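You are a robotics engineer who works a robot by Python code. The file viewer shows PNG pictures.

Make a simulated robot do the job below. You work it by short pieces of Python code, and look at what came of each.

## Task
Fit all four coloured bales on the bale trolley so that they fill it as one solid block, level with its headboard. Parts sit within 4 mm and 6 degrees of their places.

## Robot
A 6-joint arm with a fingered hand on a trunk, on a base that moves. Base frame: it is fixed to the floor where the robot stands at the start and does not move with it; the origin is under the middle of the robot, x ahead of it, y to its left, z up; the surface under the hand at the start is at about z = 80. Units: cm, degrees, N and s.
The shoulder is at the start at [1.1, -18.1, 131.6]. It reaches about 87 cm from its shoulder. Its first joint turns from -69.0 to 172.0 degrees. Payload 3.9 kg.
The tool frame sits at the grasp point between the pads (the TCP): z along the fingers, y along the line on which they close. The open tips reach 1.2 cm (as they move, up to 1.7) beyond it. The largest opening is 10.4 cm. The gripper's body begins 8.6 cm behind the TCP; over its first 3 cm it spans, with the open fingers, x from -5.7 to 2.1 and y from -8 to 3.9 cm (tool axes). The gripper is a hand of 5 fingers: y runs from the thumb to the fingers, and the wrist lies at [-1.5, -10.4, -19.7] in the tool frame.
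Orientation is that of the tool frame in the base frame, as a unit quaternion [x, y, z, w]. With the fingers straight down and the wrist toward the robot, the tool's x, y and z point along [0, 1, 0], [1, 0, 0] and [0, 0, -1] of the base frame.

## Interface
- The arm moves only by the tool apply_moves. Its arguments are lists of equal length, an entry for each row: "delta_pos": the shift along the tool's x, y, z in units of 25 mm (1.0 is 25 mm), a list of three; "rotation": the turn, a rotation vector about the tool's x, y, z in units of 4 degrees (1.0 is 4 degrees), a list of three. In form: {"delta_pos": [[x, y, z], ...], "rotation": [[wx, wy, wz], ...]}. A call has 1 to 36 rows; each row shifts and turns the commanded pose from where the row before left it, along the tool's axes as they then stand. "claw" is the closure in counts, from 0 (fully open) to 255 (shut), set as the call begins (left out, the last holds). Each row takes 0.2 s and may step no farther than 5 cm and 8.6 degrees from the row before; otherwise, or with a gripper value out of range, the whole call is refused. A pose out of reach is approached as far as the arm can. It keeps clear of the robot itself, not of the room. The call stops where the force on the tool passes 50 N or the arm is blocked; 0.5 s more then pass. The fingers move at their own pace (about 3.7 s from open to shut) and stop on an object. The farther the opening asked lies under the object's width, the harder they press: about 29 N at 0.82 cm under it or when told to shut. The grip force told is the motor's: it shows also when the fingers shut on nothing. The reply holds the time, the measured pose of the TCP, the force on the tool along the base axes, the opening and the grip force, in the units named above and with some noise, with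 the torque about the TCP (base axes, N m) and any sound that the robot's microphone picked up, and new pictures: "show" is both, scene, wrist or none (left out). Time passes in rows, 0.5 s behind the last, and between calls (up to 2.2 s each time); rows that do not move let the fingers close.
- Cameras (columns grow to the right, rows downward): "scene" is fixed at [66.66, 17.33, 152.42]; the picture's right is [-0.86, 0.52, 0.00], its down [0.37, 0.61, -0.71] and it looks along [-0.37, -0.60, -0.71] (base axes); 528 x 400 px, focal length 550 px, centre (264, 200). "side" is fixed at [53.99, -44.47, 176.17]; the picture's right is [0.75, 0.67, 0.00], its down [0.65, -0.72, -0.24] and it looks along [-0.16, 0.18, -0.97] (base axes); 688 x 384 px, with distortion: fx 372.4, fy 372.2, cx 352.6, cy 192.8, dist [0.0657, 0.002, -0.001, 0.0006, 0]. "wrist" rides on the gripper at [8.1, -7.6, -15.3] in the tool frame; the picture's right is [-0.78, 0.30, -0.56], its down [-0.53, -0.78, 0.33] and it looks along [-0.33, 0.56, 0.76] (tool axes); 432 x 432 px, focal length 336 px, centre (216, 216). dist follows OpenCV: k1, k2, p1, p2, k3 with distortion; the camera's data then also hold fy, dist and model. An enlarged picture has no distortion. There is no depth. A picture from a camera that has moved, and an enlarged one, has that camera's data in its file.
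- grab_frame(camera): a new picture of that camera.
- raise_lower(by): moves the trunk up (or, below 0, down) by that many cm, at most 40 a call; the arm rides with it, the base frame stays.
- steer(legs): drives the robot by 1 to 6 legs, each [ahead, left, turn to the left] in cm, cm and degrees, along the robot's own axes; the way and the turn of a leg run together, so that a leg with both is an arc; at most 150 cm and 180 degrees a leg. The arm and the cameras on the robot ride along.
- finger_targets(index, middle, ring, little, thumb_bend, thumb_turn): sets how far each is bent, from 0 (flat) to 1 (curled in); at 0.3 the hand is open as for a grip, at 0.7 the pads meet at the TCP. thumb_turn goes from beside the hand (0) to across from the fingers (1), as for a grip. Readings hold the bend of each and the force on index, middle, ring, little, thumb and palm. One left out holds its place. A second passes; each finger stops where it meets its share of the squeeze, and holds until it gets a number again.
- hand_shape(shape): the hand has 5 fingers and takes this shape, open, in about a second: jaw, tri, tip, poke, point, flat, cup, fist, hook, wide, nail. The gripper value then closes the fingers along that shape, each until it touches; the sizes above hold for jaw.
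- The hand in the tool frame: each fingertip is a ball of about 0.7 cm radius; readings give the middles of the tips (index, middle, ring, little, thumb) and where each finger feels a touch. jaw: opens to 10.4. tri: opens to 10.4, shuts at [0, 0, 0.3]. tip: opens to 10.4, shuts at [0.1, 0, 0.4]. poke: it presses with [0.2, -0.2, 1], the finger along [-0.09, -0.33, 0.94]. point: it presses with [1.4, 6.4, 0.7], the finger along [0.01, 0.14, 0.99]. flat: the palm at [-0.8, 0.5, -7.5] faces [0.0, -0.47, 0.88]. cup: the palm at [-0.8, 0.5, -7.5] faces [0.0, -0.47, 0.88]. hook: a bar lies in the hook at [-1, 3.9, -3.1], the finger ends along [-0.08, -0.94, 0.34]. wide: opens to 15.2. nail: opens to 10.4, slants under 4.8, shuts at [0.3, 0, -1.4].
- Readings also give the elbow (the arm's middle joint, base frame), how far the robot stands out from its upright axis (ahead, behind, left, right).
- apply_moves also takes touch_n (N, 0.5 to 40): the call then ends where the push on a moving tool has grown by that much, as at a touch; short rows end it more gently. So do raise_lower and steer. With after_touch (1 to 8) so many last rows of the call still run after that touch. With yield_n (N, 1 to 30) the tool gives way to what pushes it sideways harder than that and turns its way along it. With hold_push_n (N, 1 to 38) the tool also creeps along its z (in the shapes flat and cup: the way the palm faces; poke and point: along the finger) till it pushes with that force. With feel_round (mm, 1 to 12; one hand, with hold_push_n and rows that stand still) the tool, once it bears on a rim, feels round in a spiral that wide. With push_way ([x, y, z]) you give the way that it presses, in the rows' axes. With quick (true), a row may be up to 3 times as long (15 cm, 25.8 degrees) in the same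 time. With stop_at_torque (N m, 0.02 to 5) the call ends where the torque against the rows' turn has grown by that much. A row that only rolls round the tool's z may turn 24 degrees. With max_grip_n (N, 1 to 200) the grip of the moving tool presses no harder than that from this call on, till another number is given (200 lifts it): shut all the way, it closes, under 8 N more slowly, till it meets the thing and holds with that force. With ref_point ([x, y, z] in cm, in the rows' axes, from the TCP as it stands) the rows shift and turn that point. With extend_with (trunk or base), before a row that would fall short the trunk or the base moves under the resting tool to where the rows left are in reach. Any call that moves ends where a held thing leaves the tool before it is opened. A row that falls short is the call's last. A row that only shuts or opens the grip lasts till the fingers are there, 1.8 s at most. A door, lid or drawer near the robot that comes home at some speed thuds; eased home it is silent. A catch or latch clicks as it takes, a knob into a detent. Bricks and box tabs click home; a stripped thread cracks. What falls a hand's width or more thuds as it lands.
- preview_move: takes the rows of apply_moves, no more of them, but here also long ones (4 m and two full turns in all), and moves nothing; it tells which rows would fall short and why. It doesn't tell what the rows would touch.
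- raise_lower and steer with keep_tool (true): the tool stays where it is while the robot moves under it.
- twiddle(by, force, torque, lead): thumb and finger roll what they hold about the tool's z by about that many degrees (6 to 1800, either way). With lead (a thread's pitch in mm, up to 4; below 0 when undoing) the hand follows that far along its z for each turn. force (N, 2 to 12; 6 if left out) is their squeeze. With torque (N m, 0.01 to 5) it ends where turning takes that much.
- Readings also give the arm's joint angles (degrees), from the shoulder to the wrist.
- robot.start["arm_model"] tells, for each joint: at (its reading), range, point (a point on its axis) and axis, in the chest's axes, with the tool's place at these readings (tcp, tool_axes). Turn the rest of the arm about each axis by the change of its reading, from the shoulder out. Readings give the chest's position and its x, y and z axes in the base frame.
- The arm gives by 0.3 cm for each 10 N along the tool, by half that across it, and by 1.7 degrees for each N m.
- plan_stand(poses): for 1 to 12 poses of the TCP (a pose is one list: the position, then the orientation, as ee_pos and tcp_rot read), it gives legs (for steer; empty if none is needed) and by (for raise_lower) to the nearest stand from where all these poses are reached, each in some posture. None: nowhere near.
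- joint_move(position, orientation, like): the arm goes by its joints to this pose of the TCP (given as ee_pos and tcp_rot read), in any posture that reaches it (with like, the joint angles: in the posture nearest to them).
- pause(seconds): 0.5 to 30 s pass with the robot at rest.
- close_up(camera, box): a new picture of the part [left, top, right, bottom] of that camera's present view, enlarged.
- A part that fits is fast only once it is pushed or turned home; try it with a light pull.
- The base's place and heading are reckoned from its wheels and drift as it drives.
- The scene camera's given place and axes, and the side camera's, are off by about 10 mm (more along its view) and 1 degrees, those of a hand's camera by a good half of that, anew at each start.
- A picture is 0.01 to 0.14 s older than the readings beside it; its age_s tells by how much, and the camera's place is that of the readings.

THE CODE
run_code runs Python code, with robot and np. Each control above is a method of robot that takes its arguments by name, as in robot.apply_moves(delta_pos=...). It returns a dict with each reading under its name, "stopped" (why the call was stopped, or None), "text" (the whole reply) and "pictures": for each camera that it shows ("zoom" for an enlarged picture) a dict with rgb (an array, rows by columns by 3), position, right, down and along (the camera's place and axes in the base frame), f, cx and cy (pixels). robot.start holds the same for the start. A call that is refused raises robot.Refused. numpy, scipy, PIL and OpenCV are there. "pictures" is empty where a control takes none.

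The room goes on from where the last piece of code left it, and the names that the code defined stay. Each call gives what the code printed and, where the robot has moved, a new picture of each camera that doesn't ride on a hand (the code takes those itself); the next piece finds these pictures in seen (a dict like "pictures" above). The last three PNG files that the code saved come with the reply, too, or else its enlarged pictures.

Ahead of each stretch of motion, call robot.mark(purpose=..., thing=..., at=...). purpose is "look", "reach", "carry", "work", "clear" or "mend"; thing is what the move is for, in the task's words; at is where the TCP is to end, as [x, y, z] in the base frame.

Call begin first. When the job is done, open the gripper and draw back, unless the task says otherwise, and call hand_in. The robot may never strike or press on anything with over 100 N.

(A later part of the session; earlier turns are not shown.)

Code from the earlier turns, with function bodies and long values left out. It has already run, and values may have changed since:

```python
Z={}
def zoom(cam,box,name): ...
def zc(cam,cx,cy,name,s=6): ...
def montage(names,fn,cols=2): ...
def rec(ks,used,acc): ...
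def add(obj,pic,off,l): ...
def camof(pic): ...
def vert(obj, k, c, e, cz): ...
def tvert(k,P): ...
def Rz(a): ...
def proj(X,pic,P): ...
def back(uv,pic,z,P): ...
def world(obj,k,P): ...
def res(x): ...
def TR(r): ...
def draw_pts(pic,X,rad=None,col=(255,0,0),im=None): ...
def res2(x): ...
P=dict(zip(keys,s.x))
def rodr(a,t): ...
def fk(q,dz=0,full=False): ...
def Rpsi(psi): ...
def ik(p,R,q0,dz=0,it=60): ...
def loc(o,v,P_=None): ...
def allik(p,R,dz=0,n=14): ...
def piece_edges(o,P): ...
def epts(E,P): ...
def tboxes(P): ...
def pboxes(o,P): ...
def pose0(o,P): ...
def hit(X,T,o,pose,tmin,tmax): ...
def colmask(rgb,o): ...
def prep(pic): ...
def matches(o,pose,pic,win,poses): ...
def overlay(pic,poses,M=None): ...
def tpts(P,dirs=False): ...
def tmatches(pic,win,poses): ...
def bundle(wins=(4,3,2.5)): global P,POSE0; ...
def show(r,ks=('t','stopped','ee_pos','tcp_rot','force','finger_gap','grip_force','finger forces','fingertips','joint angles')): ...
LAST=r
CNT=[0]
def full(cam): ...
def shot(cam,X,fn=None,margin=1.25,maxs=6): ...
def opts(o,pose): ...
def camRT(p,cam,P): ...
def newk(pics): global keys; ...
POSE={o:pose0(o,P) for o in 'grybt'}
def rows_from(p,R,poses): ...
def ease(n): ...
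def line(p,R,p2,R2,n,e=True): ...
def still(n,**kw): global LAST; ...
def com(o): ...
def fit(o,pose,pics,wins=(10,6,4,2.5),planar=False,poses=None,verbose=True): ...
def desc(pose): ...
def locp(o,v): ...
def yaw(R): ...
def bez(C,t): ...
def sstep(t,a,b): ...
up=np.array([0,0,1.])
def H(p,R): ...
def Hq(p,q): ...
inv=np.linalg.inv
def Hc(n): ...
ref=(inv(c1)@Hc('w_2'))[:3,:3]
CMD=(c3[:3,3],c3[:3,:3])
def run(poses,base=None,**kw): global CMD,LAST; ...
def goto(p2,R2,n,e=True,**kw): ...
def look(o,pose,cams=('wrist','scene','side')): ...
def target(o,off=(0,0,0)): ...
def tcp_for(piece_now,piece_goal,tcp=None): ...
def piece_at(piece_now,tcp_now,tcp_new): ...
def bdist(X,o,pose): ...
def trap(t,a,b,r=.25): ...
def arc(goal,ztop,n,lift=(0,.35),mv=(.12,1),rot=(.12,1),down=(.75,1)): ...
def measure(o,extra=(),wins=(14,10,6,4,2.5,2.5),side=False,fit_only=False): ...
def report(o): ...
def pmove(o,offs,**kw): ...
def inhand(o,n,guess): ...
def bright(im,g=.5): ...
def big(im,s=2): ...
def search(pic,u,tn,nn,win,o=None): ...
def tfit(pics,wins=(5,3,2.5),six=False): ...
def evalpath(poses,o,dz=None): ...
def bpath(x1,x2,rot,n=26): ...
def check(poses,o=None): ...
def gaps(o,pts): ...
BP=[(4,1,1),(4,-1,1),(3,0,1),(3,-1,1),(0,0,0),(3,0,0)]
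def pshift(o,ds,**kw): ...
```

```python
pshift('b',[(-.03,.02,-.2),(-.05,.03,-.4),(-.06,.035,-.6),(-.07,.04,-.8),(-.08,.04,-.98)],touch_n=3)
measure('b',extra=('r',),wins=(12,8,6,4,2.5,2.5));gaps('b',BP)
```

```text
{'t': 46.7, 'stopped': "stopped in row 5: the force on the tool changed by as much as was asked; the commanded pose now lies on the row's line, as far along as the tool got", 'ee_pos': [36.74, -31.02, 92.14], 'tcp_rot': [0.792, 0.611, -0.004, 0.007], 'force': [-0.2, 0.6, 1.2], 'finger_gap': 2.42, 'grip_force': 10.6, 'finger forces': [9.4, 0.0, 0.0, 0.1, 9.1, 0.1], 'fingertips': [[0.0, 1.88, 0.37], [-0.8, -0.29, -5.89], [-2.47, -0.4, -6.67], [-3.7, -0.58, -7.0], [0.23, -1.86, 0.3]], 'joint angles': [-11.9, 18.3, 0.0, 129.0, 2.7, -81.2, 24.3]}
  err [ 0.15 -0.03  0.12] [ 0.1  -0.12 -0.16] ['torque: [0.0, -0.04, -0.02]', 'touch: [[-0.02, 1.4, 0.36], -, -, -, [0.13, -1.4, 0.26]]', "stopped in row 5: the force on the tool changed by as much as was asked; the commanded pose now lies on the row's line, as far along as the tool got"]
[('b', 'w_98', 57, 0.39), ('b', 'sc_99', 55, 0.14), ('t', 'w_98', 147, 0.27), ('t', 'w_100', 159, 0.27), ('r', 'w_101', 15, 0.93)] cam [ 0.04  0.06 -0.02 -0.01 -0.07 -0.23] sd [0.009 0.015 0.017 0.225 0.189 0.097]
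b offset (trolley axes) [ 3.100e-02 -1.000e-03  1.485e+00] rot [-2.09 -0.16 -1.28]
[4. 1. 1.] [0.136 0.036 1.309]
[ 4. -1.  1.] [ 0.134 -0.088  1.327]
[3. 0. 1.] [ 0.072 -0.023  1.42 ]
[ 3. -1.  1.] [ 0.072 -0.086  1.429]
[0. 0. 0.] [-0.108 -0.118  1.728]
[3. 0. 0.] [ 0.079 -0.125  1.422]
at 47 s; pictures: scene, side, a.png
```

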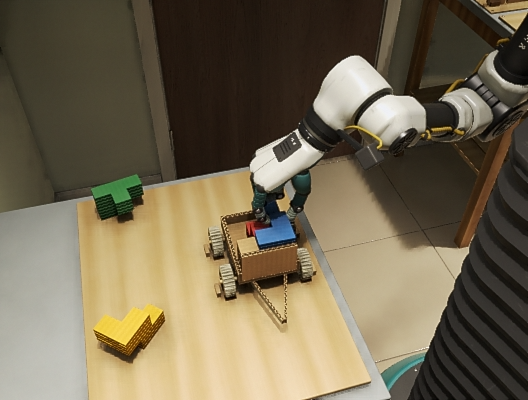

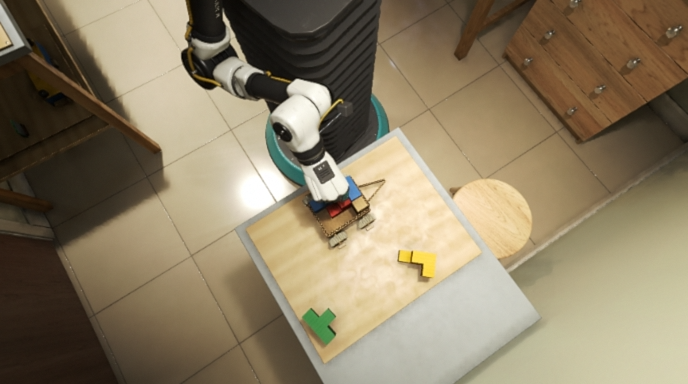

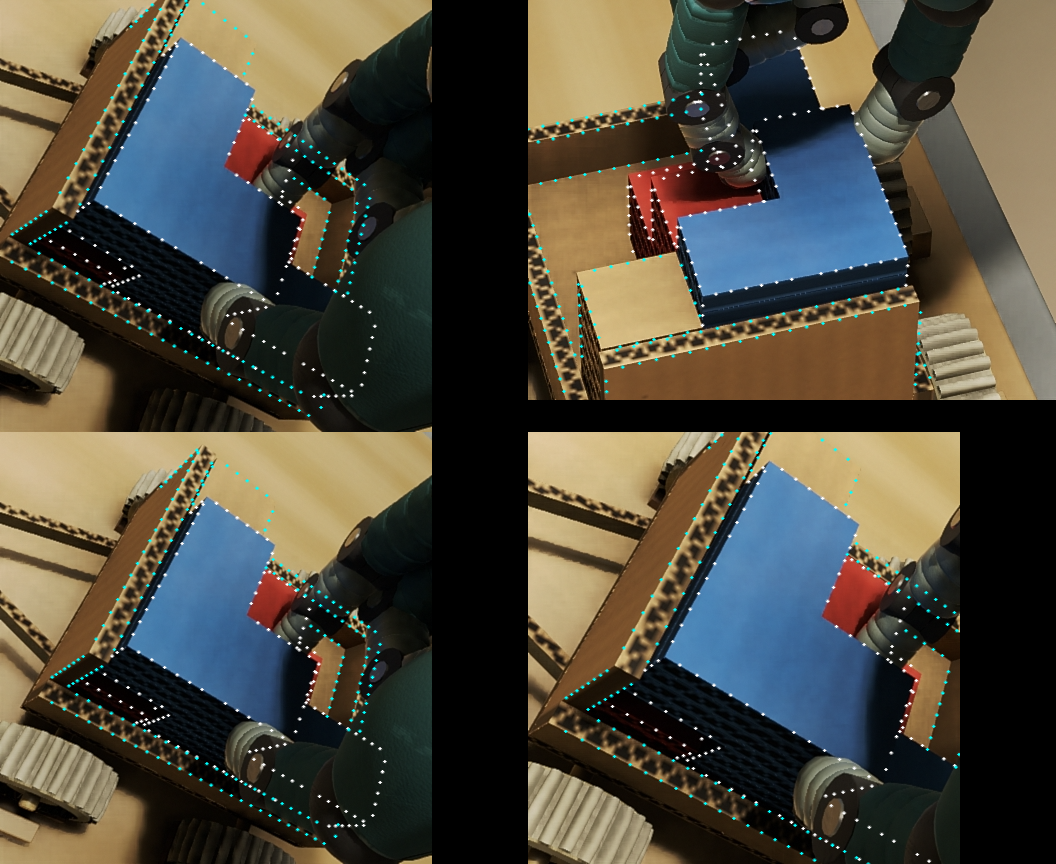

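```python
zc('side',325,205,'sd_tail');zc('scene',262,215,'sc_tail')
pt=tfit(['sd_tail','sc_tail'])
pb2=fit('b',POSE['b'],['sd_tail','sc_tail'],wins=(5,3,2.5));old=POSE['b'];POSE['b']=pb2;report('b');gaps('b',BP);POSE['b']=old
old=POSE['r'];POSE['r']=fit('r',POSE['r'],['sd_tail','sc_tail'],wins=(5,3,2.5),planar=True);report('r')
def crop(im,c,h,s):
    x,y=int(c[0]),int(c[1]);return big(im[max(0,y-h):y+h,max(0,x-h):x+h],s)
ct=locp('b',(0,.5,.3))
ims=[]
for n in('sd_tail','sc_tail'):
    u=proj(ct,n,P);ims+=[crop(bright(Z[n]['rgb'],.6),u,80,4),crop(bright(overlay(n,POSE),.6),u,80,4)]
montage(ims,'a.png')
```

```text
trolley 238 0.21 (array([ 39.16, -32.59,  81.13]), array([-14.99,   0.  ,   0.  ])) was (array([ 39.16, -32.55,  81.13]), array([-14.69,   0.  ,   0.  ]))
b [('sd_tail', 50, 0.21), ('sc_tail', 58, 0.18)] sd [0.009 0.012 0.018 0.228 0.177 0.094]
b offset (trolley axes) [ 0.034 -0.022  1.478] rot [-2.16 -0.23 -1.29]
[4. 1. 1.] [0.141 0.015 1.294]
[ 4. -1.  1.] [ 0.139 -0.111  1.319]
[3. 0. 1.] [ 0.076 -0.045  1.412]
[ 3. -1.  1.] [ 0.076 -0.108  1.425]
[0. 0. 0.] [-0.103 -0.143  1.731]
[3. 0. 0.] [ 0.087 -0.151  1.414]
r [('sd_tail', 47, 0.13), ('sc_tail', 34, 0.13)] sd [0.009 0.009 0.167]
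r offset (trolley axes) [ 0.073 -0.025  0.024] rot [-0.02  0.15 -0.65]
at 47 s; pictures: a.png
```

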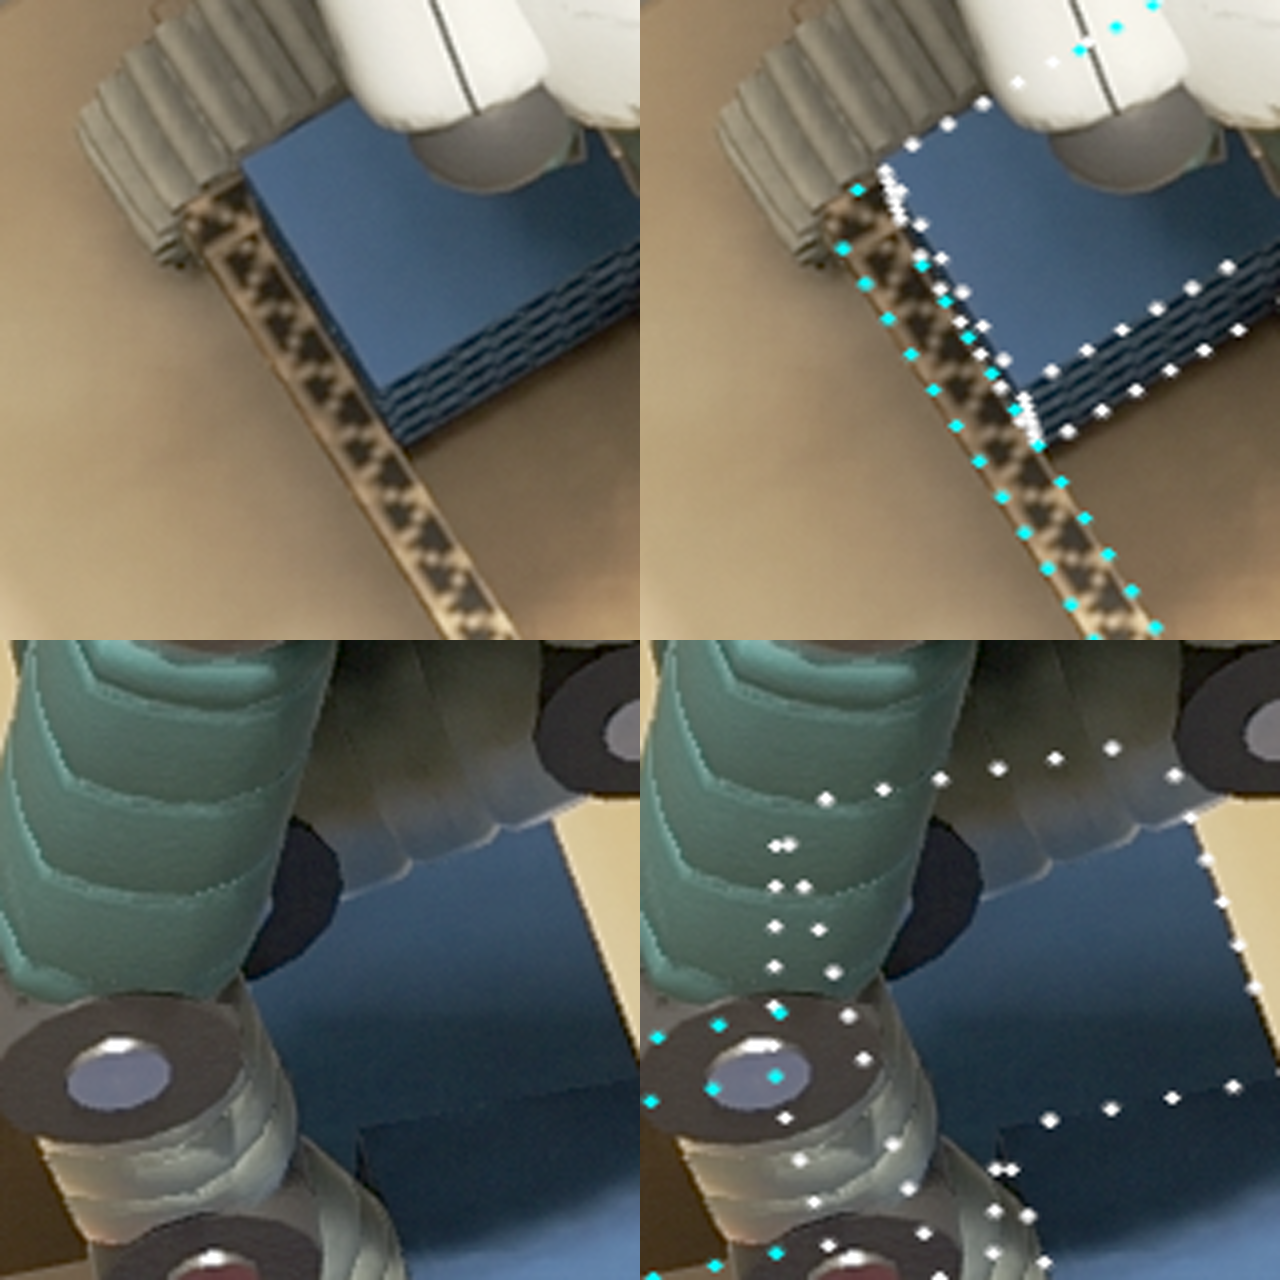

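```python
POSE['t']=pt;POSE['b']=pb2;report('b');report('r');gaps('b',BP)
CMD=(np.array([36.59,-30.99,92.14]),CMD[1])
robot.mark(purpose='carry',thing='blue bale',at=tcp_for(POSE['b'],target('b',(0,0,1.3)))[0].round(1).tolist())
c0=CMD;g=tcp_for(POSE['b'],target('b',(.03,.04,1.68)))
goto(*g,3,touch_n=5);POSE['b']=piece_at(POSE['b'],c0,CMD)
def fixed_look(os,six=()):
    CNT[0]+=1;a,b,c=f'sd_{CNT[0]}',f'sc_{CNT[0]}',f'sc_b{CNT[0]}'
    zc('side',335,205,a);zc('scene',256,225,b);zc('scene',260,250,c)
    POSE['t']=tfit([a,b,c])
    for o in os:
        POSE[o]=fit(o,POSE[o],[a,b],wins=(8,5,3,2.5),planar=o not in six);report(o)
    montage([overlay(n,POSE) for n in(a,b)],'b.png');return a,b,c
fixed_look('rb','b');gaps('b',BP)
```

```text
b offset (trolley axes) [0.022 0.003 1.478] rot [-2.16 -0.24 -0.99]
r offset (trolley axes) [0.055 0.01  0.024] rot [-0.02  0.15 -0.34]
[4. 1. 1.] [0.103 0.031 1.294]
[ 4. -1.  1.] [ 0.102 -0.065  1.319]
[3. 0. 1.] [ 0.054 -0.015  1.412]
[ 3. -1.  1.] [ 0.053 -0.063  1.425]
[0. 0. 0.] [-0.081 -0.113  1.731]
[3. 0. 0.] [ 0.065 -0.12   1.414]
{'t': 47.8, 'stopped': None, 'ee_pos': [36.59, -30.96, 92.35], 'tcp_rot': [0.787, 0.617, 0.01, -0.006], 'force': [0.0, -0.1, -0.7], 'finger_gap': 2.35, 'grip_force': 10.0, 'finger forces': [8.4, 0.1, 0.0, 0.1, 8.5, 0.0], 'fingertips': [[0.0, 1.88, 0.37], [-0.8, -0.29, -5.89], [-2.47, -0.4, -6.67], [-3.7, -0.58, -7.0], [0.11, -1.91, 0.32]], 'joint angles': [-13.3, 22.1, 0.0, 129.8, 6.9, -79.9, 27.3]}
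  err [-0.    0.1   0.01] [ 0.11 -0.14 -0.25] ['torque: [-0.01, -0.03, 0.0]', 'touch: [[0.0, 1.31, 0.42], -, -, -, [0.2, -1.32, 0.32]]']
trolley 438 0.2 (array([ 39.16, -32.58,  81.13]), array([-15.03,   0.  ,   0.  ])) was (array([ 39.16, -32.59,  81.13]), array([-14.99,   0.  ,   0.  ]))
r [('sd_102', 49, 0.11), ('sc_102', 35, 0.18)] sd [0.009 0.009 0.165]
r offset (trolley axes) [0.057 0.01  0.024] rot [-0.02  0.15 -0.35]
b [('sd_102', 50, 0.29), ('sc_102', 63, 0.14)] sd [0.009 0.012 0.017 0.197 0.165 0.092]
b offset (trolley axes) [-0.102 -0.01   1.631] rot [ 1.   -0.53  0.19]
[4. 1. 1.] [-0.118 -0.017  1.695]
[ 4. -1.  1.] [-1.180e-01  1.000e-03  1.747e+00]
[3. 0. 1.] [-0.108 -0.007  1.672]
[ 3. -1.  1.] [-0.108  0.002  1.698]
[0. 0. 0.] [-0.054  0.043  1.526]
[3. 0. 0.] [-0.082  0.042  1.673]
at 48 s; pictures: scene, side, b.png
```

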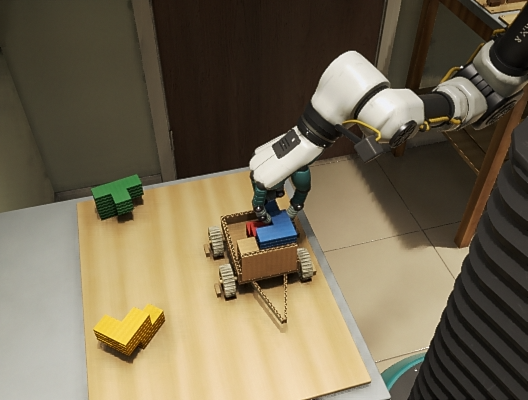

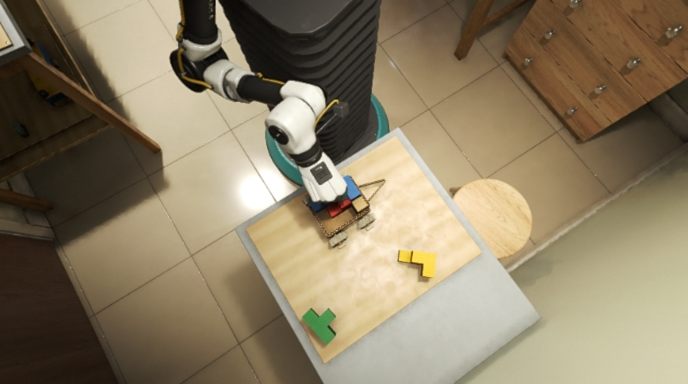

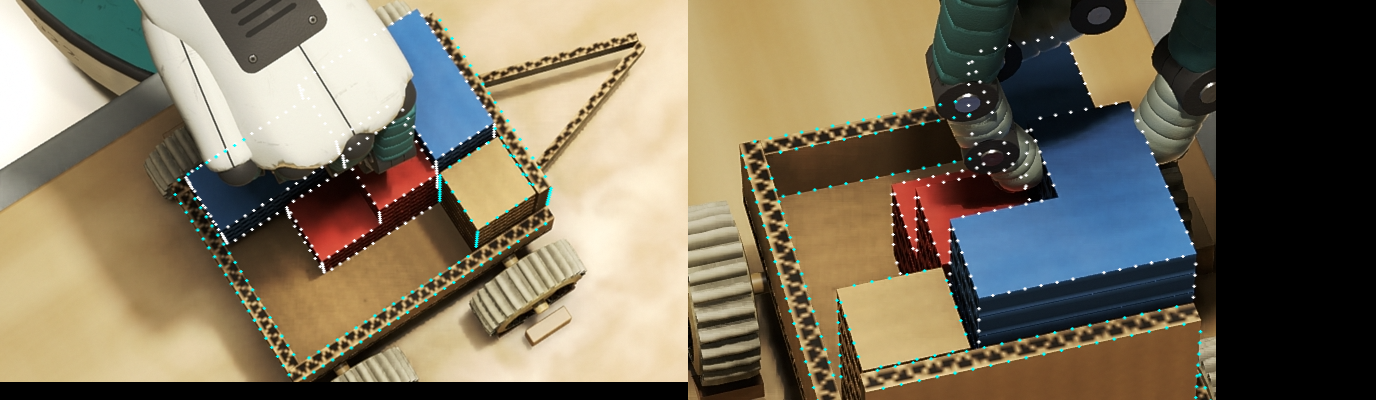

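```python
c0=CMD;g=tcp_for(POSE['b'],target('b',(-.02,.0,1.2)))
goto(*g,4,touch_n=3);POSE['b']=piece_at(POSE['b'],c0,CMD)
fixed_look('rb','b');gaps('b',BP)
```

```text
{'t': 49.2, 'stopped': "stopped in row 4: the force on the tool changed by as much as was asked; the commanded pose now lies on the row's line, as far along as the tool got", 'ee_pos': [36.8, -30.96, 92.23], 'tcp_rot': [0.786, 0.618, 0.004, -0.006], 'force': [0.6, -0.6, -0.2], 'finger_gap': 2.36, 'grip_force': 9.6, 'finger forces': [9.4, 0.0, 0.0, 0.1, 8.9, 0.0], 'fingertips': [[0.02, 1.66, 0.23], [-0.8, -0.29, -5.89], [-2.47, -0.4, -6.67], [-3.7, -0.58, -7.0], [0.11, -1.91, 0.32]], 'joint angles': [-12.4, 21.3, 0.0, 129.1, 6.6, -80.7, 26.2]}
  err [0.09 0.07 0.32] [ 0.51 -0.37  0.11] ['torque: [0.03, -0.03, 0.02]', 'touch: [[-0.04, 1.24, 0.4], -, -, -, [0.1, -1.43, 0.35]]', "stopped in row 4: the force on the tool changed by as much as was asked; the commanded pose now lies on the row's line, as far along as the tool got"]
trolley 437 0.18 (array([ 39.16, -32.58,  81.13]), array([-15.,   0.,   0.])) was (array([ 39.16, -32.58,  81.13]), array([-15.03,   0.  ,   0.  ]))
r [('sd_103', 47, 0.12), ('sc_103', 31, 0.14)] sd [0.009 0.009 0.167]
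r offset (trolley axes) [0.058 0.017 0.024] rot [-0.02  0.15 -0.33]
b [('sd_103', 49, 0.24), ('sc_103', 58, 0.17)] sd [0.009 0.012 0.016 0.202 0.186 0.095]
b offset (trolley axes) [0.064 0.043 1.46 ] rot [ 0.8  -0.43  0.56]
[4. 1. 1.] [0.019 0.025 1.511]
[ 4. -1.  1.] [0.019 0.079 1.553]
[3. 0. 1.] [0.046 0.052 1.493]
[ 3. -1.  1.] [0.046 0.079 1.514]
[0. 0. 0.] [0.149 0.092 1.377]
[3. 0. 0.] [0.067 0.091 1.493]
at 49 s; pictures: scene, side, b.png
```

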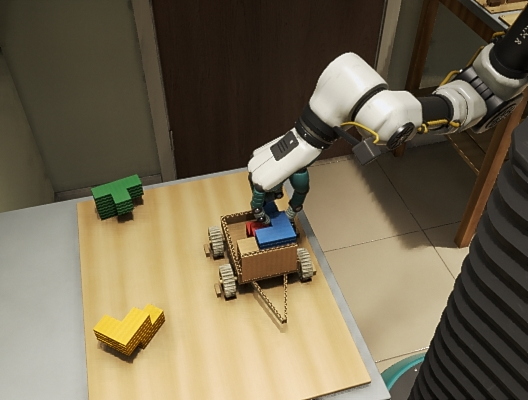

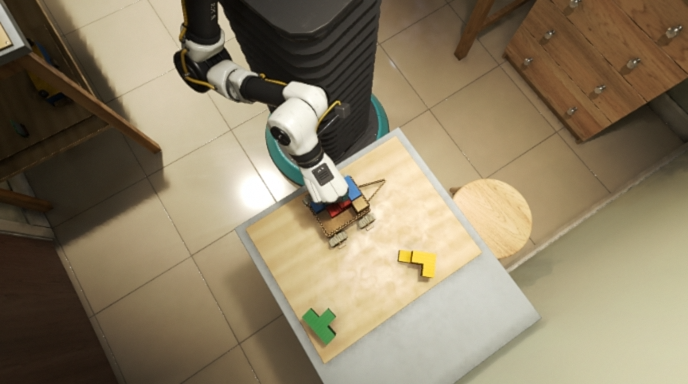

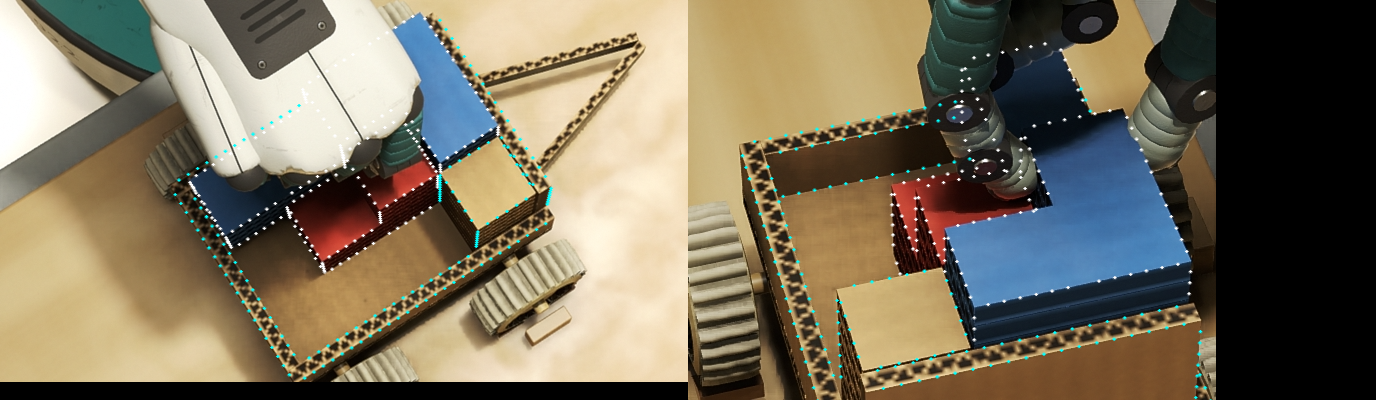

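```python
CMD=(np.array([36.75,-31.0,92.18]),CMD[1]);p,R=CMD
robot.mark(purpose='clear',thing='blue bale',at=(p+2.2*up).round(1).tolist())
run([(p+h*up,R) for h in(0,.05,.12,.25,.7,1.5,2.2)],claw=160)
POSE['b']=target('b',(0,0,0))
fixed_look('rb','b');gaps('b',BP)
```

```text
{'t': 51.7, 'stopped': None, 'ee_pos': [36.65, -30.85, 94.42], 'tcp_rot': [0.786, 0.618, 0.001, -0.006], 'force': [-0.1, 0.4, 0.0], 'finger_gap': 3.91, 'grip_force': 0.1, 'finger forces': [0.0, 0.0, 0.1, 0.0, 0.0, 0.0], 'fingertips': [[0.02, 2.69, 0.44], [-0.76, -0.42, -4.8], [-2.47, -0.71, -5.5], [-3.57, -0.79, -6.25], [0.06, -2.7, 0.25]], 'joint angles': [-11.0, 22.8, 0.0, 132.2, 7.7, -85.2, 27.2]}
  err [-0.1   0.15  0.04] [ 0.3  -0.1   0.11] ['torque: [0.0, -0.01, 0.01]']
trolley 454 0.18 (array([ 39.17, -32.58,  81.13]), array([-15.02,   0.  ,   0.  ])) was (array([ 39.16, -32.58,  81.13]), array([-15.,   0.,   0.]))
r [('sd_104', 46, 0.12), ('sc_104', 49, 0.12)] sd [0.008 0.007 0.157]
r offset (trolley axes) [ 0.063 -0.003  0.024] rot [-0.02  0.15 -0.2 ]
b [('sd_104', 45, 0.25), ('sc_104', 60, 0.42)] sd [0.015 0.01  0.013 0.176 0.31  0.168]
b offset (trolley axes) [0.071 0.019 0.032] rot [0.05 0.28 0.19]
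[4. 1. 1.] [0.055 0.013 0.045]
[ 4. -1.  1.] [0.055 0.032 0.017]
[3. 0. 1.] [0.064 0.022 0.029]
[ 3. -1.  1.] [0.064 0.032 0.015]
[0. 0. 0.] [0.079 0.025 0.022]
[3. 0. 0.] [0.05  0.025 0.029]
at 52 s; pictures: scene, side, b.png
```

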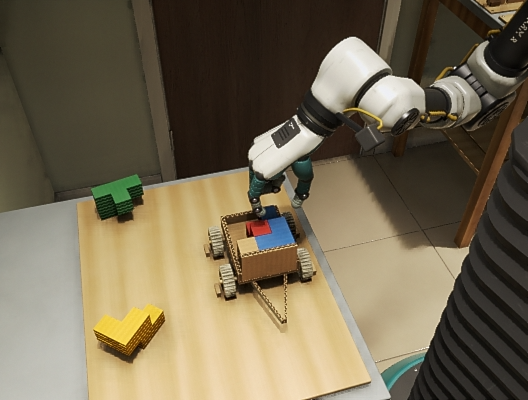

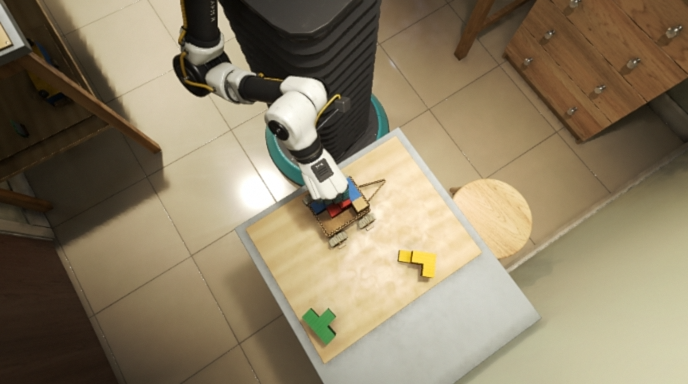

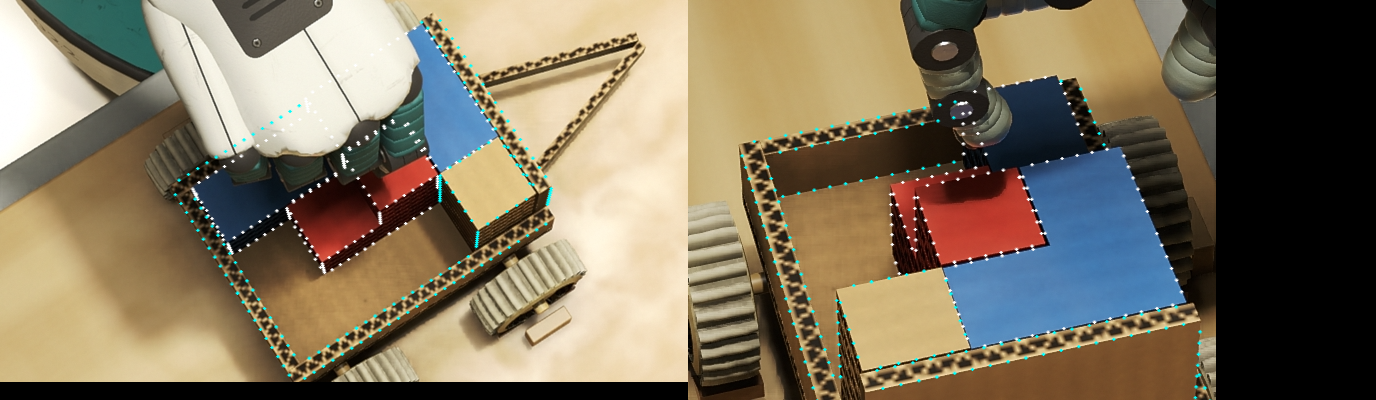

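```python
ns=look('y',POSE['y'],('scene','side'));old=POSE['y'];POSE['y']=fit('y',old,ns,planar=True);print(desc(old),desc(POSE['y']))
py=locp('y',(1.58,.5,2))+[0,0,-.45];Ry=Rpsi(yaw(POSE['y'][0])-90)
poses=arc((py,Ry),CMD[0][2]+.7,18,lift=(0,.2),mv=(0,.75),rot=(0,.75),down=(.4,1))
cl,w=check(poses)
if min(cl)>1.0 and w>3 and np.linalg.norm(old[1]-POSE['y'][1])<.2:
    robot.mark(purpose='reach',thing='yellow bale',at=py.round(1).tolist())
    run(poses,claw=135)
    ns=look('y',POSE['y'])
    montage([overlay(n,POSE) for n in ns],'a.png')
```

```text
y [('sc_106', 113, 0.19), ('sd_108', 77, 0.06)] sd [0.004 0.004 0.076]
(array([ 58.5 , -32.25,  81.13]), array([32.77,  0.  ,  0.  ])) (array([ 58.5 , -32.25,  81.13]), array([32.8,  0. ,  0. ]))
clear [3.1, 3.4, 3.8, 3.8, 3.9, 3.9, 4.8, 6.7, 8.1, 6.7, 5.5, 4.4, 3.3, 2.3, 1.5, 1.2, 1.2, 1.2] joint margin 13 joint step 9 end [ 39.  -3.   0.  47. -36. -69.  67.] max step 2.7 4.3
every row is in reach
{'t': 56.4, 'stopped': None, 'ee_pos': [61.4, -28.78, 86.39], 'tcp_rot': [0.959, 0.284, 0.002, 0.0], 'force': [0.5, -0.2, -0.1], 'finger_gap': 4.72, 'grip_force': 0.0, 'finger forces': [0.0, 0.0, 0.1, 0.0, 0.1, 0.1], 'fingertips': [[-0.03, 3.23, 0.35], [-0.76, -0.42, -4.8], [-2.47, -0.71, -5.5], [-3.57, -0.79, -6.25], [0.0, -3.34, 0.36]], 'joint angles': [38.3, -2.7, 0.0, 49.1, -35.5, -69.1, 66.0]}
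  err [-0.07 -0.11  0.1 ] [ 0.06 -0.22  0.19] ['torque: [0.01, 0.01, 0.0]']
at 56 s; pictures: scene, side, a.png
```

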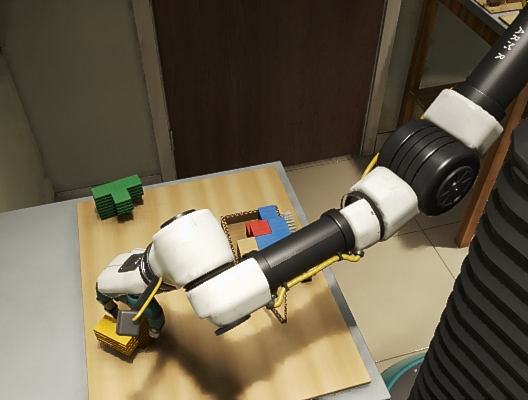

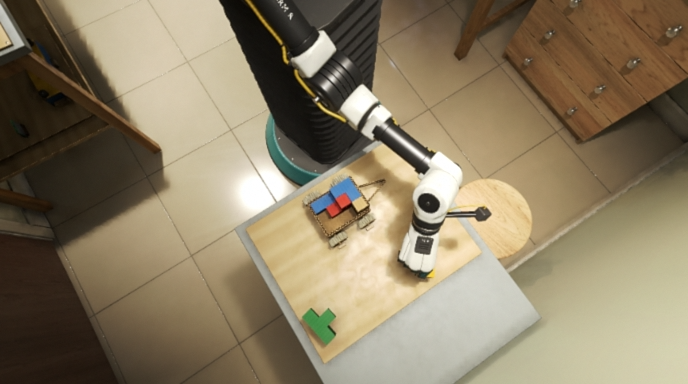

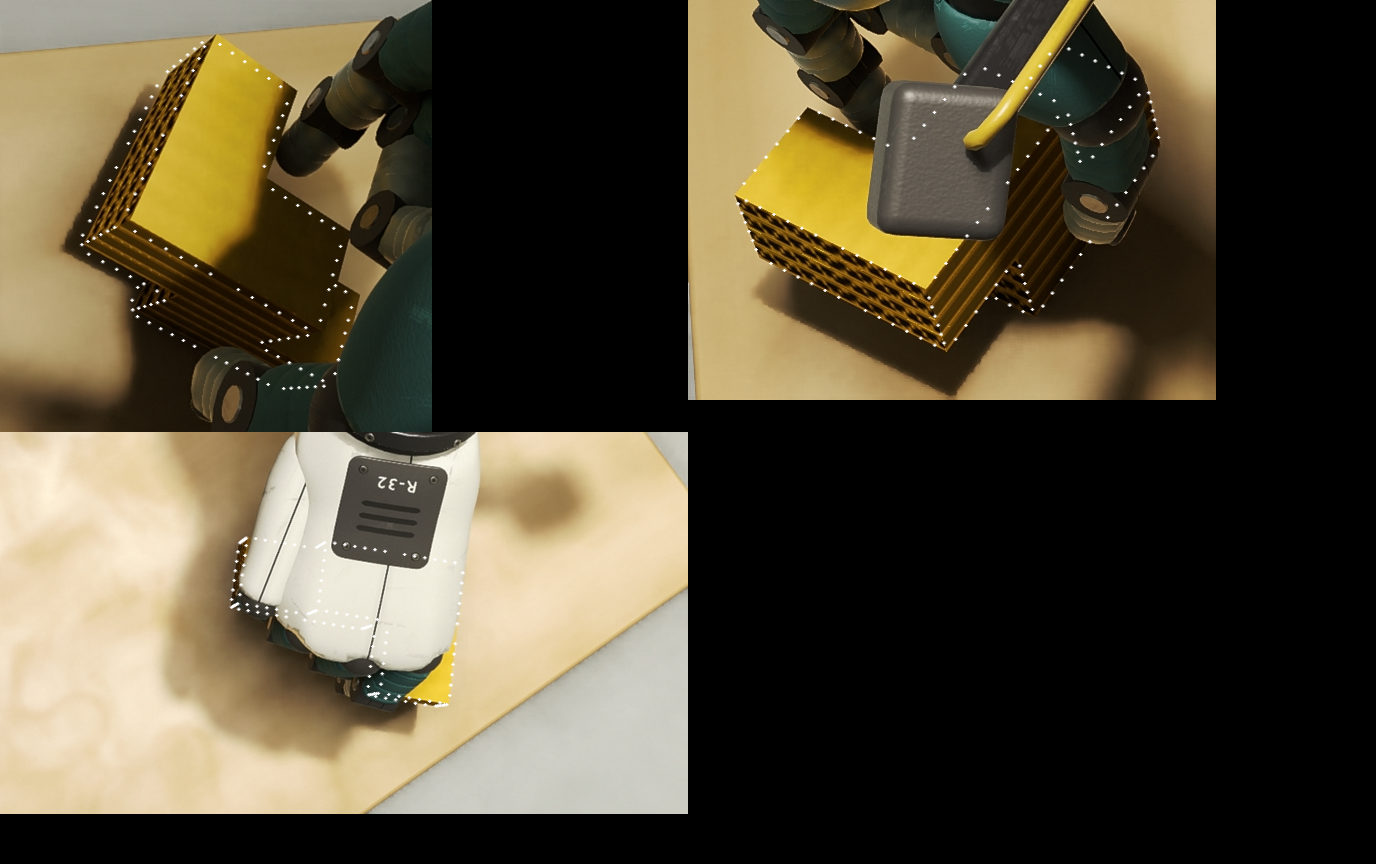

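```python
CAMT=H(np.array([8.1,-7.62,-15.24]),ref)
def in_tool(o,n,v):
    pw=fit(o,POSE[o],[n],wins=(14,10,6,3,2.5));Tl=Hc(n)@inv(CAMT)
    return (inv(Tl)@np.r_[pw[0]@(np.array(v)*P['c'])+pw[1],1])[:3],pw
d,pw=in_tool('y',ns[0],(1.58,.5,2));print(d.round(2),desc(pw),(inv(H(*CMD))@Hc(ns[0]))[:3,3])
fixed_look('rb');
```

```text
y [('w_110', 83, 0.29)] sd [0.008 0.024 0.028 0.251 0.181 0.17 ]
[-0.11  0.06 -0.59] (array([ 58.47, -32.35,  81.28]), array([32.59, -0.1 ,  0.09])) [  7.99893544  -7.58931081 -15.32978207]
trolley 381 0.22 (array([ 39.17, -32.58,  81.13]), array([-15.04,   0.  ,   0.  ])) was (array([ 39.17, -32.58,  81.13]), array([-15.02,   0.  ,   0.  ]))
r [('sd_115', 60, 0.13), ('sc_115', 47, 0.2)] sd [0.008 0.007 0.153]
r offset (trolley axes) [ 0.061 -0.004  0.024] rot [-0.02  0.15 -0.18]
b [('sd_115', 81, 0.16), ('sc_115', 56, 0.3)] sd [0.006 0.006 0.087]
b offset (trolley axes) [0.073 0.014 0.032] rot [0.05 0.28 0.21]
at 56 s; pictures: b.png
```

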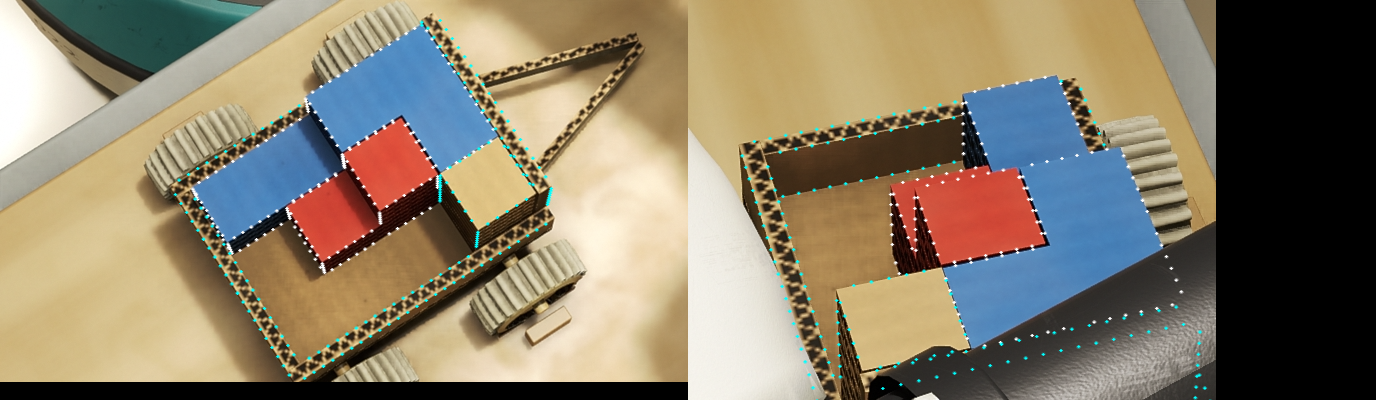

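```python
run([CMD]*7,claw=255,max_grip_n=9)
n=shot('wrist',opts('y',POSE['y']));d2,pw2=in_tool('y',n,(1.58,.5,2));print(d2.round(2),desc(pw2))
POSE['y']=fit('y',POSE['y'],[shot('scene',opts('y',POSE['y'])),shot('side',opts('y',POSE['y']))]);print(desc(POSE['y']))
goal=tcp_for(POSE['y'],target('y',(.35,-.45,4.2)))
poses=arc(goal,goal[0][2]+2.7,28,lift=(0,.4),mv=(.08,.9),rot=(.08,.92),down=(.72,1))
cl,w=check(poses,'y')
if min(cl)>.8 and w>3 and min(LAST['finger forces'][0],LAST['finger forces'][4])>5 and np.abs(desc(pw2)[1][1:]).max()<3:
    robot.mark(purpose='carry',thing='yellow bale',at=tcp_for(POSE['y'],target('y'))[0].round(1).tolist())
    c0=CMD;run(poses);POSE['y']=piece_at(POSE['y'],c0,CMD)
    measure('y',extra=('b',),wins=(16,12,8,6,4,2.5,2.5))
```

```text
{'t': 59.1, 'stopped': None, 'ee_pos': [61.4, -28.78, 86.38], 'tcp_rot': [0.959, 0.284, 0.001, -0.001], 'force': [-0.1, 0.1, -0.2], 'finger_gap': 2.11, 'grip_force': 9.1, 'finger forces': [9.0, 0.0, 0.1, 0.1, 8.9, 0.1], 'fingertips': [[0.0, 1.71, 0.45], [-0.8, -0.31, -5.74], [-2.55, -0.49, -6.5], [-3.79, -0.56, -7.02], [0.02, -1.97, 0.24]], 'joint angles': [38.3, -2.7, 0.0, 49.0, -35.5, -69.1, 66.0]}
  err [-0.07 -0.11  0.09] [ 0.14 -0.08  0.19] ['mean force: [-0.02, 0.03, 0.07]', 'torque: [0.03, 0.01, 0.0]', 'touch: [[0.03, 1.32, 0.39], -, -, -, [0.02, -1.44, 0.36]]']
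y [('w_117', 73, 0.2)] sd [0.01  0.021 0.029 0.213 0.224 0.147]
[-0.1  -0.01 -0.64] (array([ 58.4 , -32.34,  81.36]), array([33.31,  0.61,  0.43]))
y [('sc_119', 78, 0.44), ('sd_121', 26, 0.15)] sd [0.005 0.014 0.021 0.272 0.139 0.144]
(array([ 58.46, -32.25,  81.21]), array([ 3.345e+01,  6.500e-01, -1.000e-02]))
clear [9.0, 9.0, 9.0, 8.7, 8.5, 8.3, 8.4, 8.5, 8.7, 8.8, 8.2, 7.0, 5.7, 4.3, 3.4, 3.1, 2.9, 2.8, 2.4, 2.1, 2.3, 2.7, 3.0, 2.8, 2.4, 1.9, 1.6, 1.5] joint margin 20 joint step 10 end [  4.  56.   0. 103.  91. -84. -62.] max step 1.7 7.5
every row is in reach
{'t': 65.5, 'stopped': None, 'ee_pos': [37.96, -37.11, 94.67], 'tcp_rot': [0.137, 0.991, 0.003, -0.004], 'force': [-0.2, 0.3, -0.7], 'finger_gap': 2.12, 'grip_force': 8.8, 'finger forces': [9.3, 0.1, 0.1, 0.1, 9.3, 0.0], 'fingertips': [[0.0, 1.71, 0.45], [-0.8, -0.31, -5.74], [-2.54, -0.42, -6.45], [-3.7, -0.45, -7.09], [0.02, -1.91, 0.3]], 'joint angles': [3.4, 57.3, 0.0, 103.6, 91.6, -83.0, -61.5]}
  err [-0.15 -0.08  0.01] [ 0.24 -0.22 -0.06] ['torque: [0.02, 0.02, 0.0]', 'touch: [[0.0, 1.32, 0.38], -, -, -, [0.03, -1.37, 0.27]]']
[('y', 'w_124', 77, 0.37), ('y', 'sc_125', 83, 0.2), ('t', 'w_124', 106, 0.38), ('t', 'w_126', 139, 0.42), ('b', 'w_127', 71, 0.39)] cam [ 0.02 -0.02 -0.14 -0.02  0.13  0.04] sd [0.01  0.014 0.016 0.134 0.187 0.114]
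y offset (trolley axes) [ 0.318 -0.586  4.19 ] rot [-0.06  0.22 -1.8 ]
at 66 s; pictures: scene, side, a.png
```

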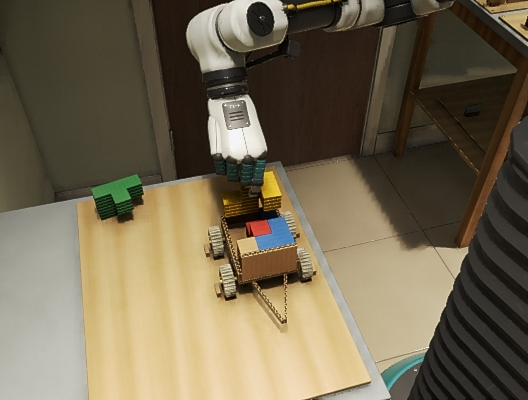

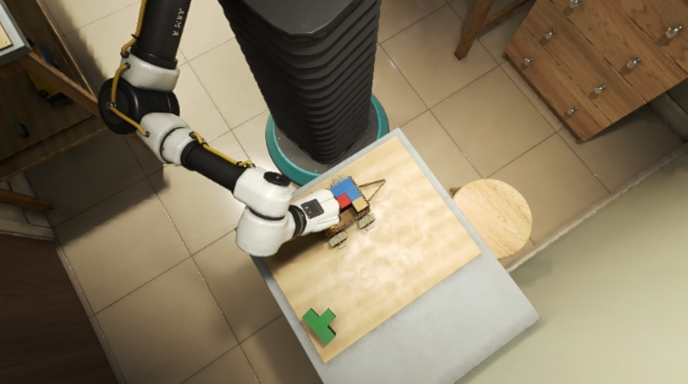

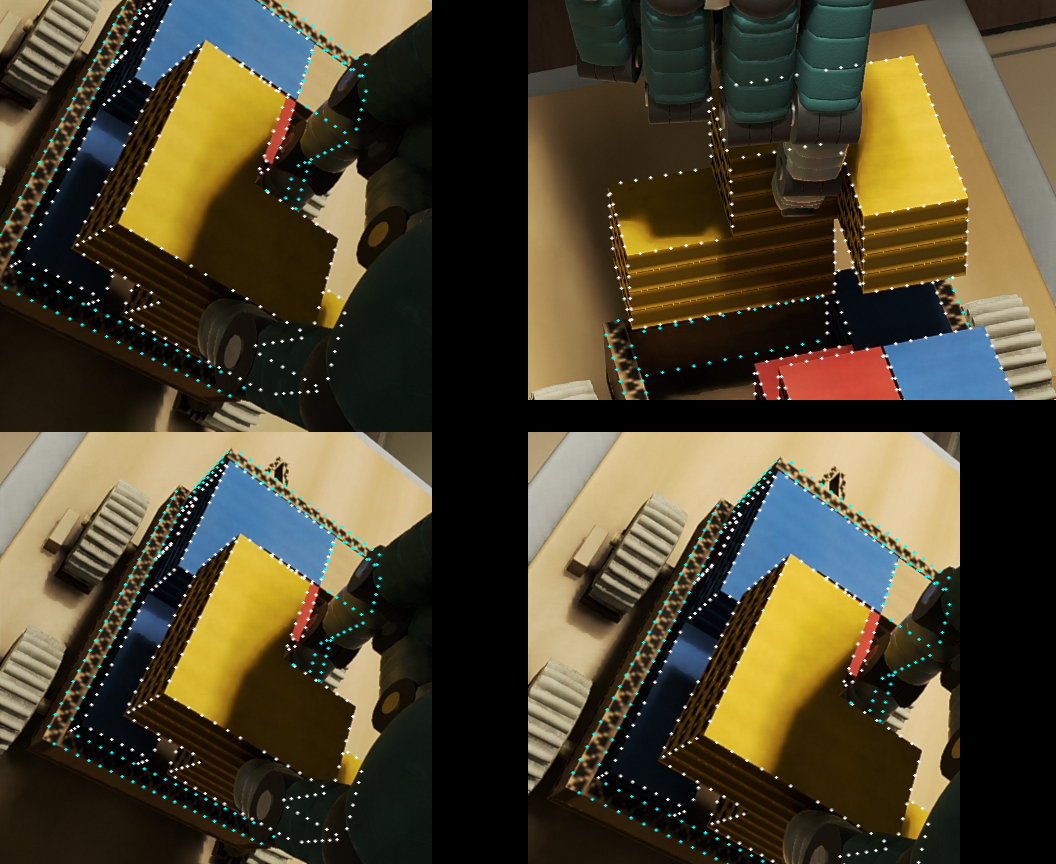

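```python
pmove('y',[(.3,-.5,3.95),(.27,-.4,3.4),(.24,-.3,2.85),(.18,-.22,2.45),(.08,-.08,2.2),(.02,-.01,2.1)],touch_n=4)
measure('y',extra=('b',),wins=(10,6,4,2.5,2.5))
YP=[(0,0,0),(0,1,0),(2,0,0),(2,1,0),(3,-1,1)];gaps('y',YP)
```

```text
{'t': 67.1, 'stopped': None, 'ee_pos': [37.81, -36.57, 92.45], 'tcp_rot': [0.121, 0.993, 0.002, -0.001], 'force': [1.0, 0.1, -0.2], 'finger_gap': 2.09, 'grip_force': 9.3, 'finger forces': [8.7, 0.0, 0.0, 0.1, 8.6, 0.0], 'fingertips': [[0.0, 1.71, 0.45], [-0.8, -0.31, -5.74], [-2.54, -0.42, -6.45], [-3.7, -0.45, -7.09], [0.03, -2.02, 0.28]], 'joint angles': [3.4, 53.2, 0.0, 102.4, 88.1, -84.5, -64.5]}
  err [-0.17 -0.18 -0.12] [ 0.1  -0.32 -0.01] ['torque: [0.0, 0.0, 0.05]', 'touch: [[-0.02, 1.21, 0.41], -, -, -, [-0.02, -1.42, 0.3]]']
[('y', 'w_130', 78, 0.36), ('y', 'sc_131', 79, 0.27), ('t', 'w_130', 113, 0.38), ('t', 'w_132', 146, 0.41), ('b', 'w_133', 67, 0.42)] cam [-0.04  0.11 -0.03  0.06 -0.01  0.12] sd [0.007 0.01  0.013 0.153 0.18  0.124]
y offset (trolley axes) [ 0.049 -0.073  2.006] rot [ 0.04 -0.27  1.43]
[0. 0. 0.] [0.041 0.048 2.028]
[0. 1. 0.] [0.111 0.049 2.027]
[2. 0. 0.] [ 0.042 -0.092  2.002]
[2. 1. 0.] [ 0.113 -0.091  2.   ]
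[ 3. -1.  1.] [-0.04  -0.166  1.991]
at 67 s; pictures: scene, side, a.png
```

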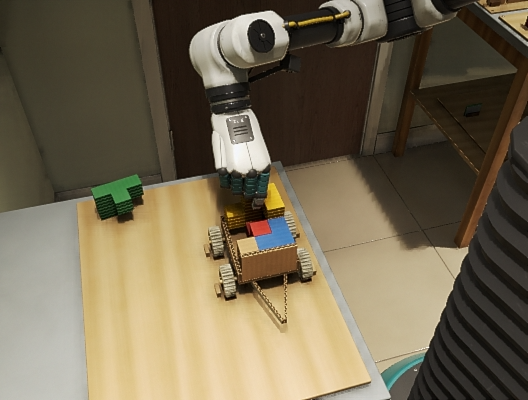

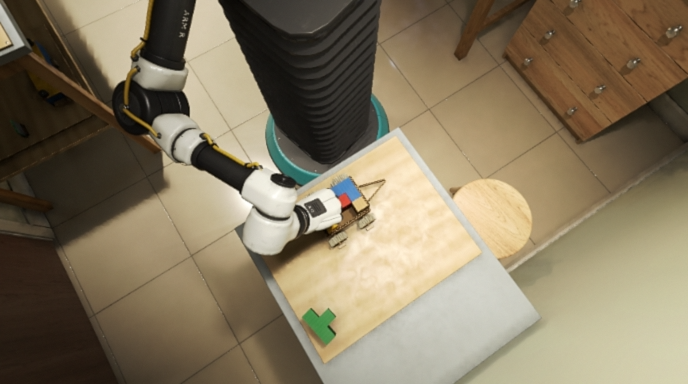

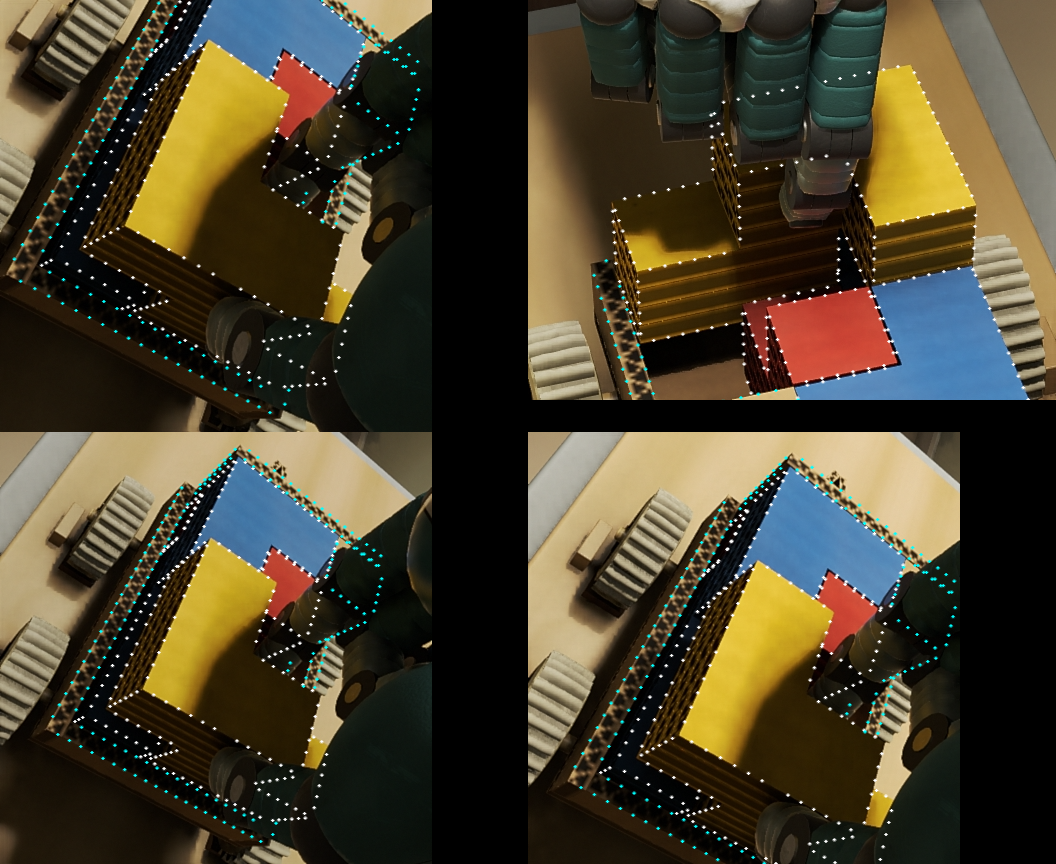

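```python
pmove('y',[(.01,-.02,2.0),(0,.01,1.97)],touch_n=5)
measure('y',extra=('b',),wins=(8,6,4,2.5,2.5));gaps('y',YP)
fixed_look('rb');report('y');gaps('y',YP)
```

```text
{'t': 67.8, 'stopped': None, 'ee_pos': [37.85, -36.4, 92.43], 'tcp_rot': [0.131, 0.991, 0.005, -0.003], 'force': [0.0, 0.8, -0.2], 'finger_gap': 2.09, 'grip_force': 8.8, 'finger forces': [8.7, 0.0, 0.0, 0.0, 8.6, 0.0], 'fingertips': [[0.0, 1.71, 0.45], [-0.8, -0.31, -5.74], [-2.54, -0.42, -6.45], [-3.7, -0.45, -7.09], [0.03, -2.02, 0.28]], 'joint angles': [3.0, 53.4, 0.0, 102.7, 88.1, -83.6, -63.1]}
  err [-0.11 -0.1  -0.11] [ 0.43 -0.41  0.26] ['torque: [0.02, -0.01, 0.01]', 'touch: [[0.0, 1.36, 0.44], -, -, -, [0.03, -1.38, 0.3]]']
[('y', 'w_136', 79, 0.36), ('y', 'sc_137', 79, 0.32), ('t', 'w_136', 108, 0.36), ('t', 'w_138', 146, 0.4), ('b', 'w_139', 67, 0.48)] cam [ 0.02  0.06 -0.03  0.02  0.17  0.1 ] sd [0.008 0.009 0.013 0.149 0.169 0.123]
y offset (trolley axes) [0.03  0.087 1.973] rot [ 0.21 -0.27  0.18]
[0. 0. 0.] [0.041 0.114 1.998]
[0. 1. 0.] [0.05  0.114 1.988]
[2. 0. 0.] [0.041 0.096 1.972]
[2. 1. 0.] [0.05  0.096 1.962]
[ 3. -1.  1.] [0.02  0.077 1.969]
trolley 374 0.18 (array([ 39.17, -32.58,  81.13]), array([-15.04,   0.  ,   0.  ])) was (array([ 39.17, -32.58,  81.13]), array([-15.04,   0.  ,   0.  ]))
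r [('sd_140', 25, 0.23), ('sc_140', 49, 0.26)] sd [0.008 0.009 0.181]
r offset (trolley axes) [0.068 0.023 0.024] rot [-0.02  0.15 -0.05]
b [('sd_140', 39, 0.15), ('sc_140', 49, 0.14)] sd [0.007 0.007 0.172]
b offset (trolley axes) [0.069 0.019 0.032] rot [0.05 0.28 0.07]
y offset (trolley axes) [0.033 0.09  1.973] rot [ 0.21 -0.27  0.18]
[0. 0. 0.] [0.044 0.117 1.998]
[0. 1. 0.] [0.053 0.117 1.988]
[2. 0. 0.] [0.044 0.099 1.972]
[2. 1. 0.] [0.053 0.099 1.962]
[ 3. -1.  1.] [0.022 0.08  1.969]
at 68 s; pictures: scene, side, a.png, b.png
```

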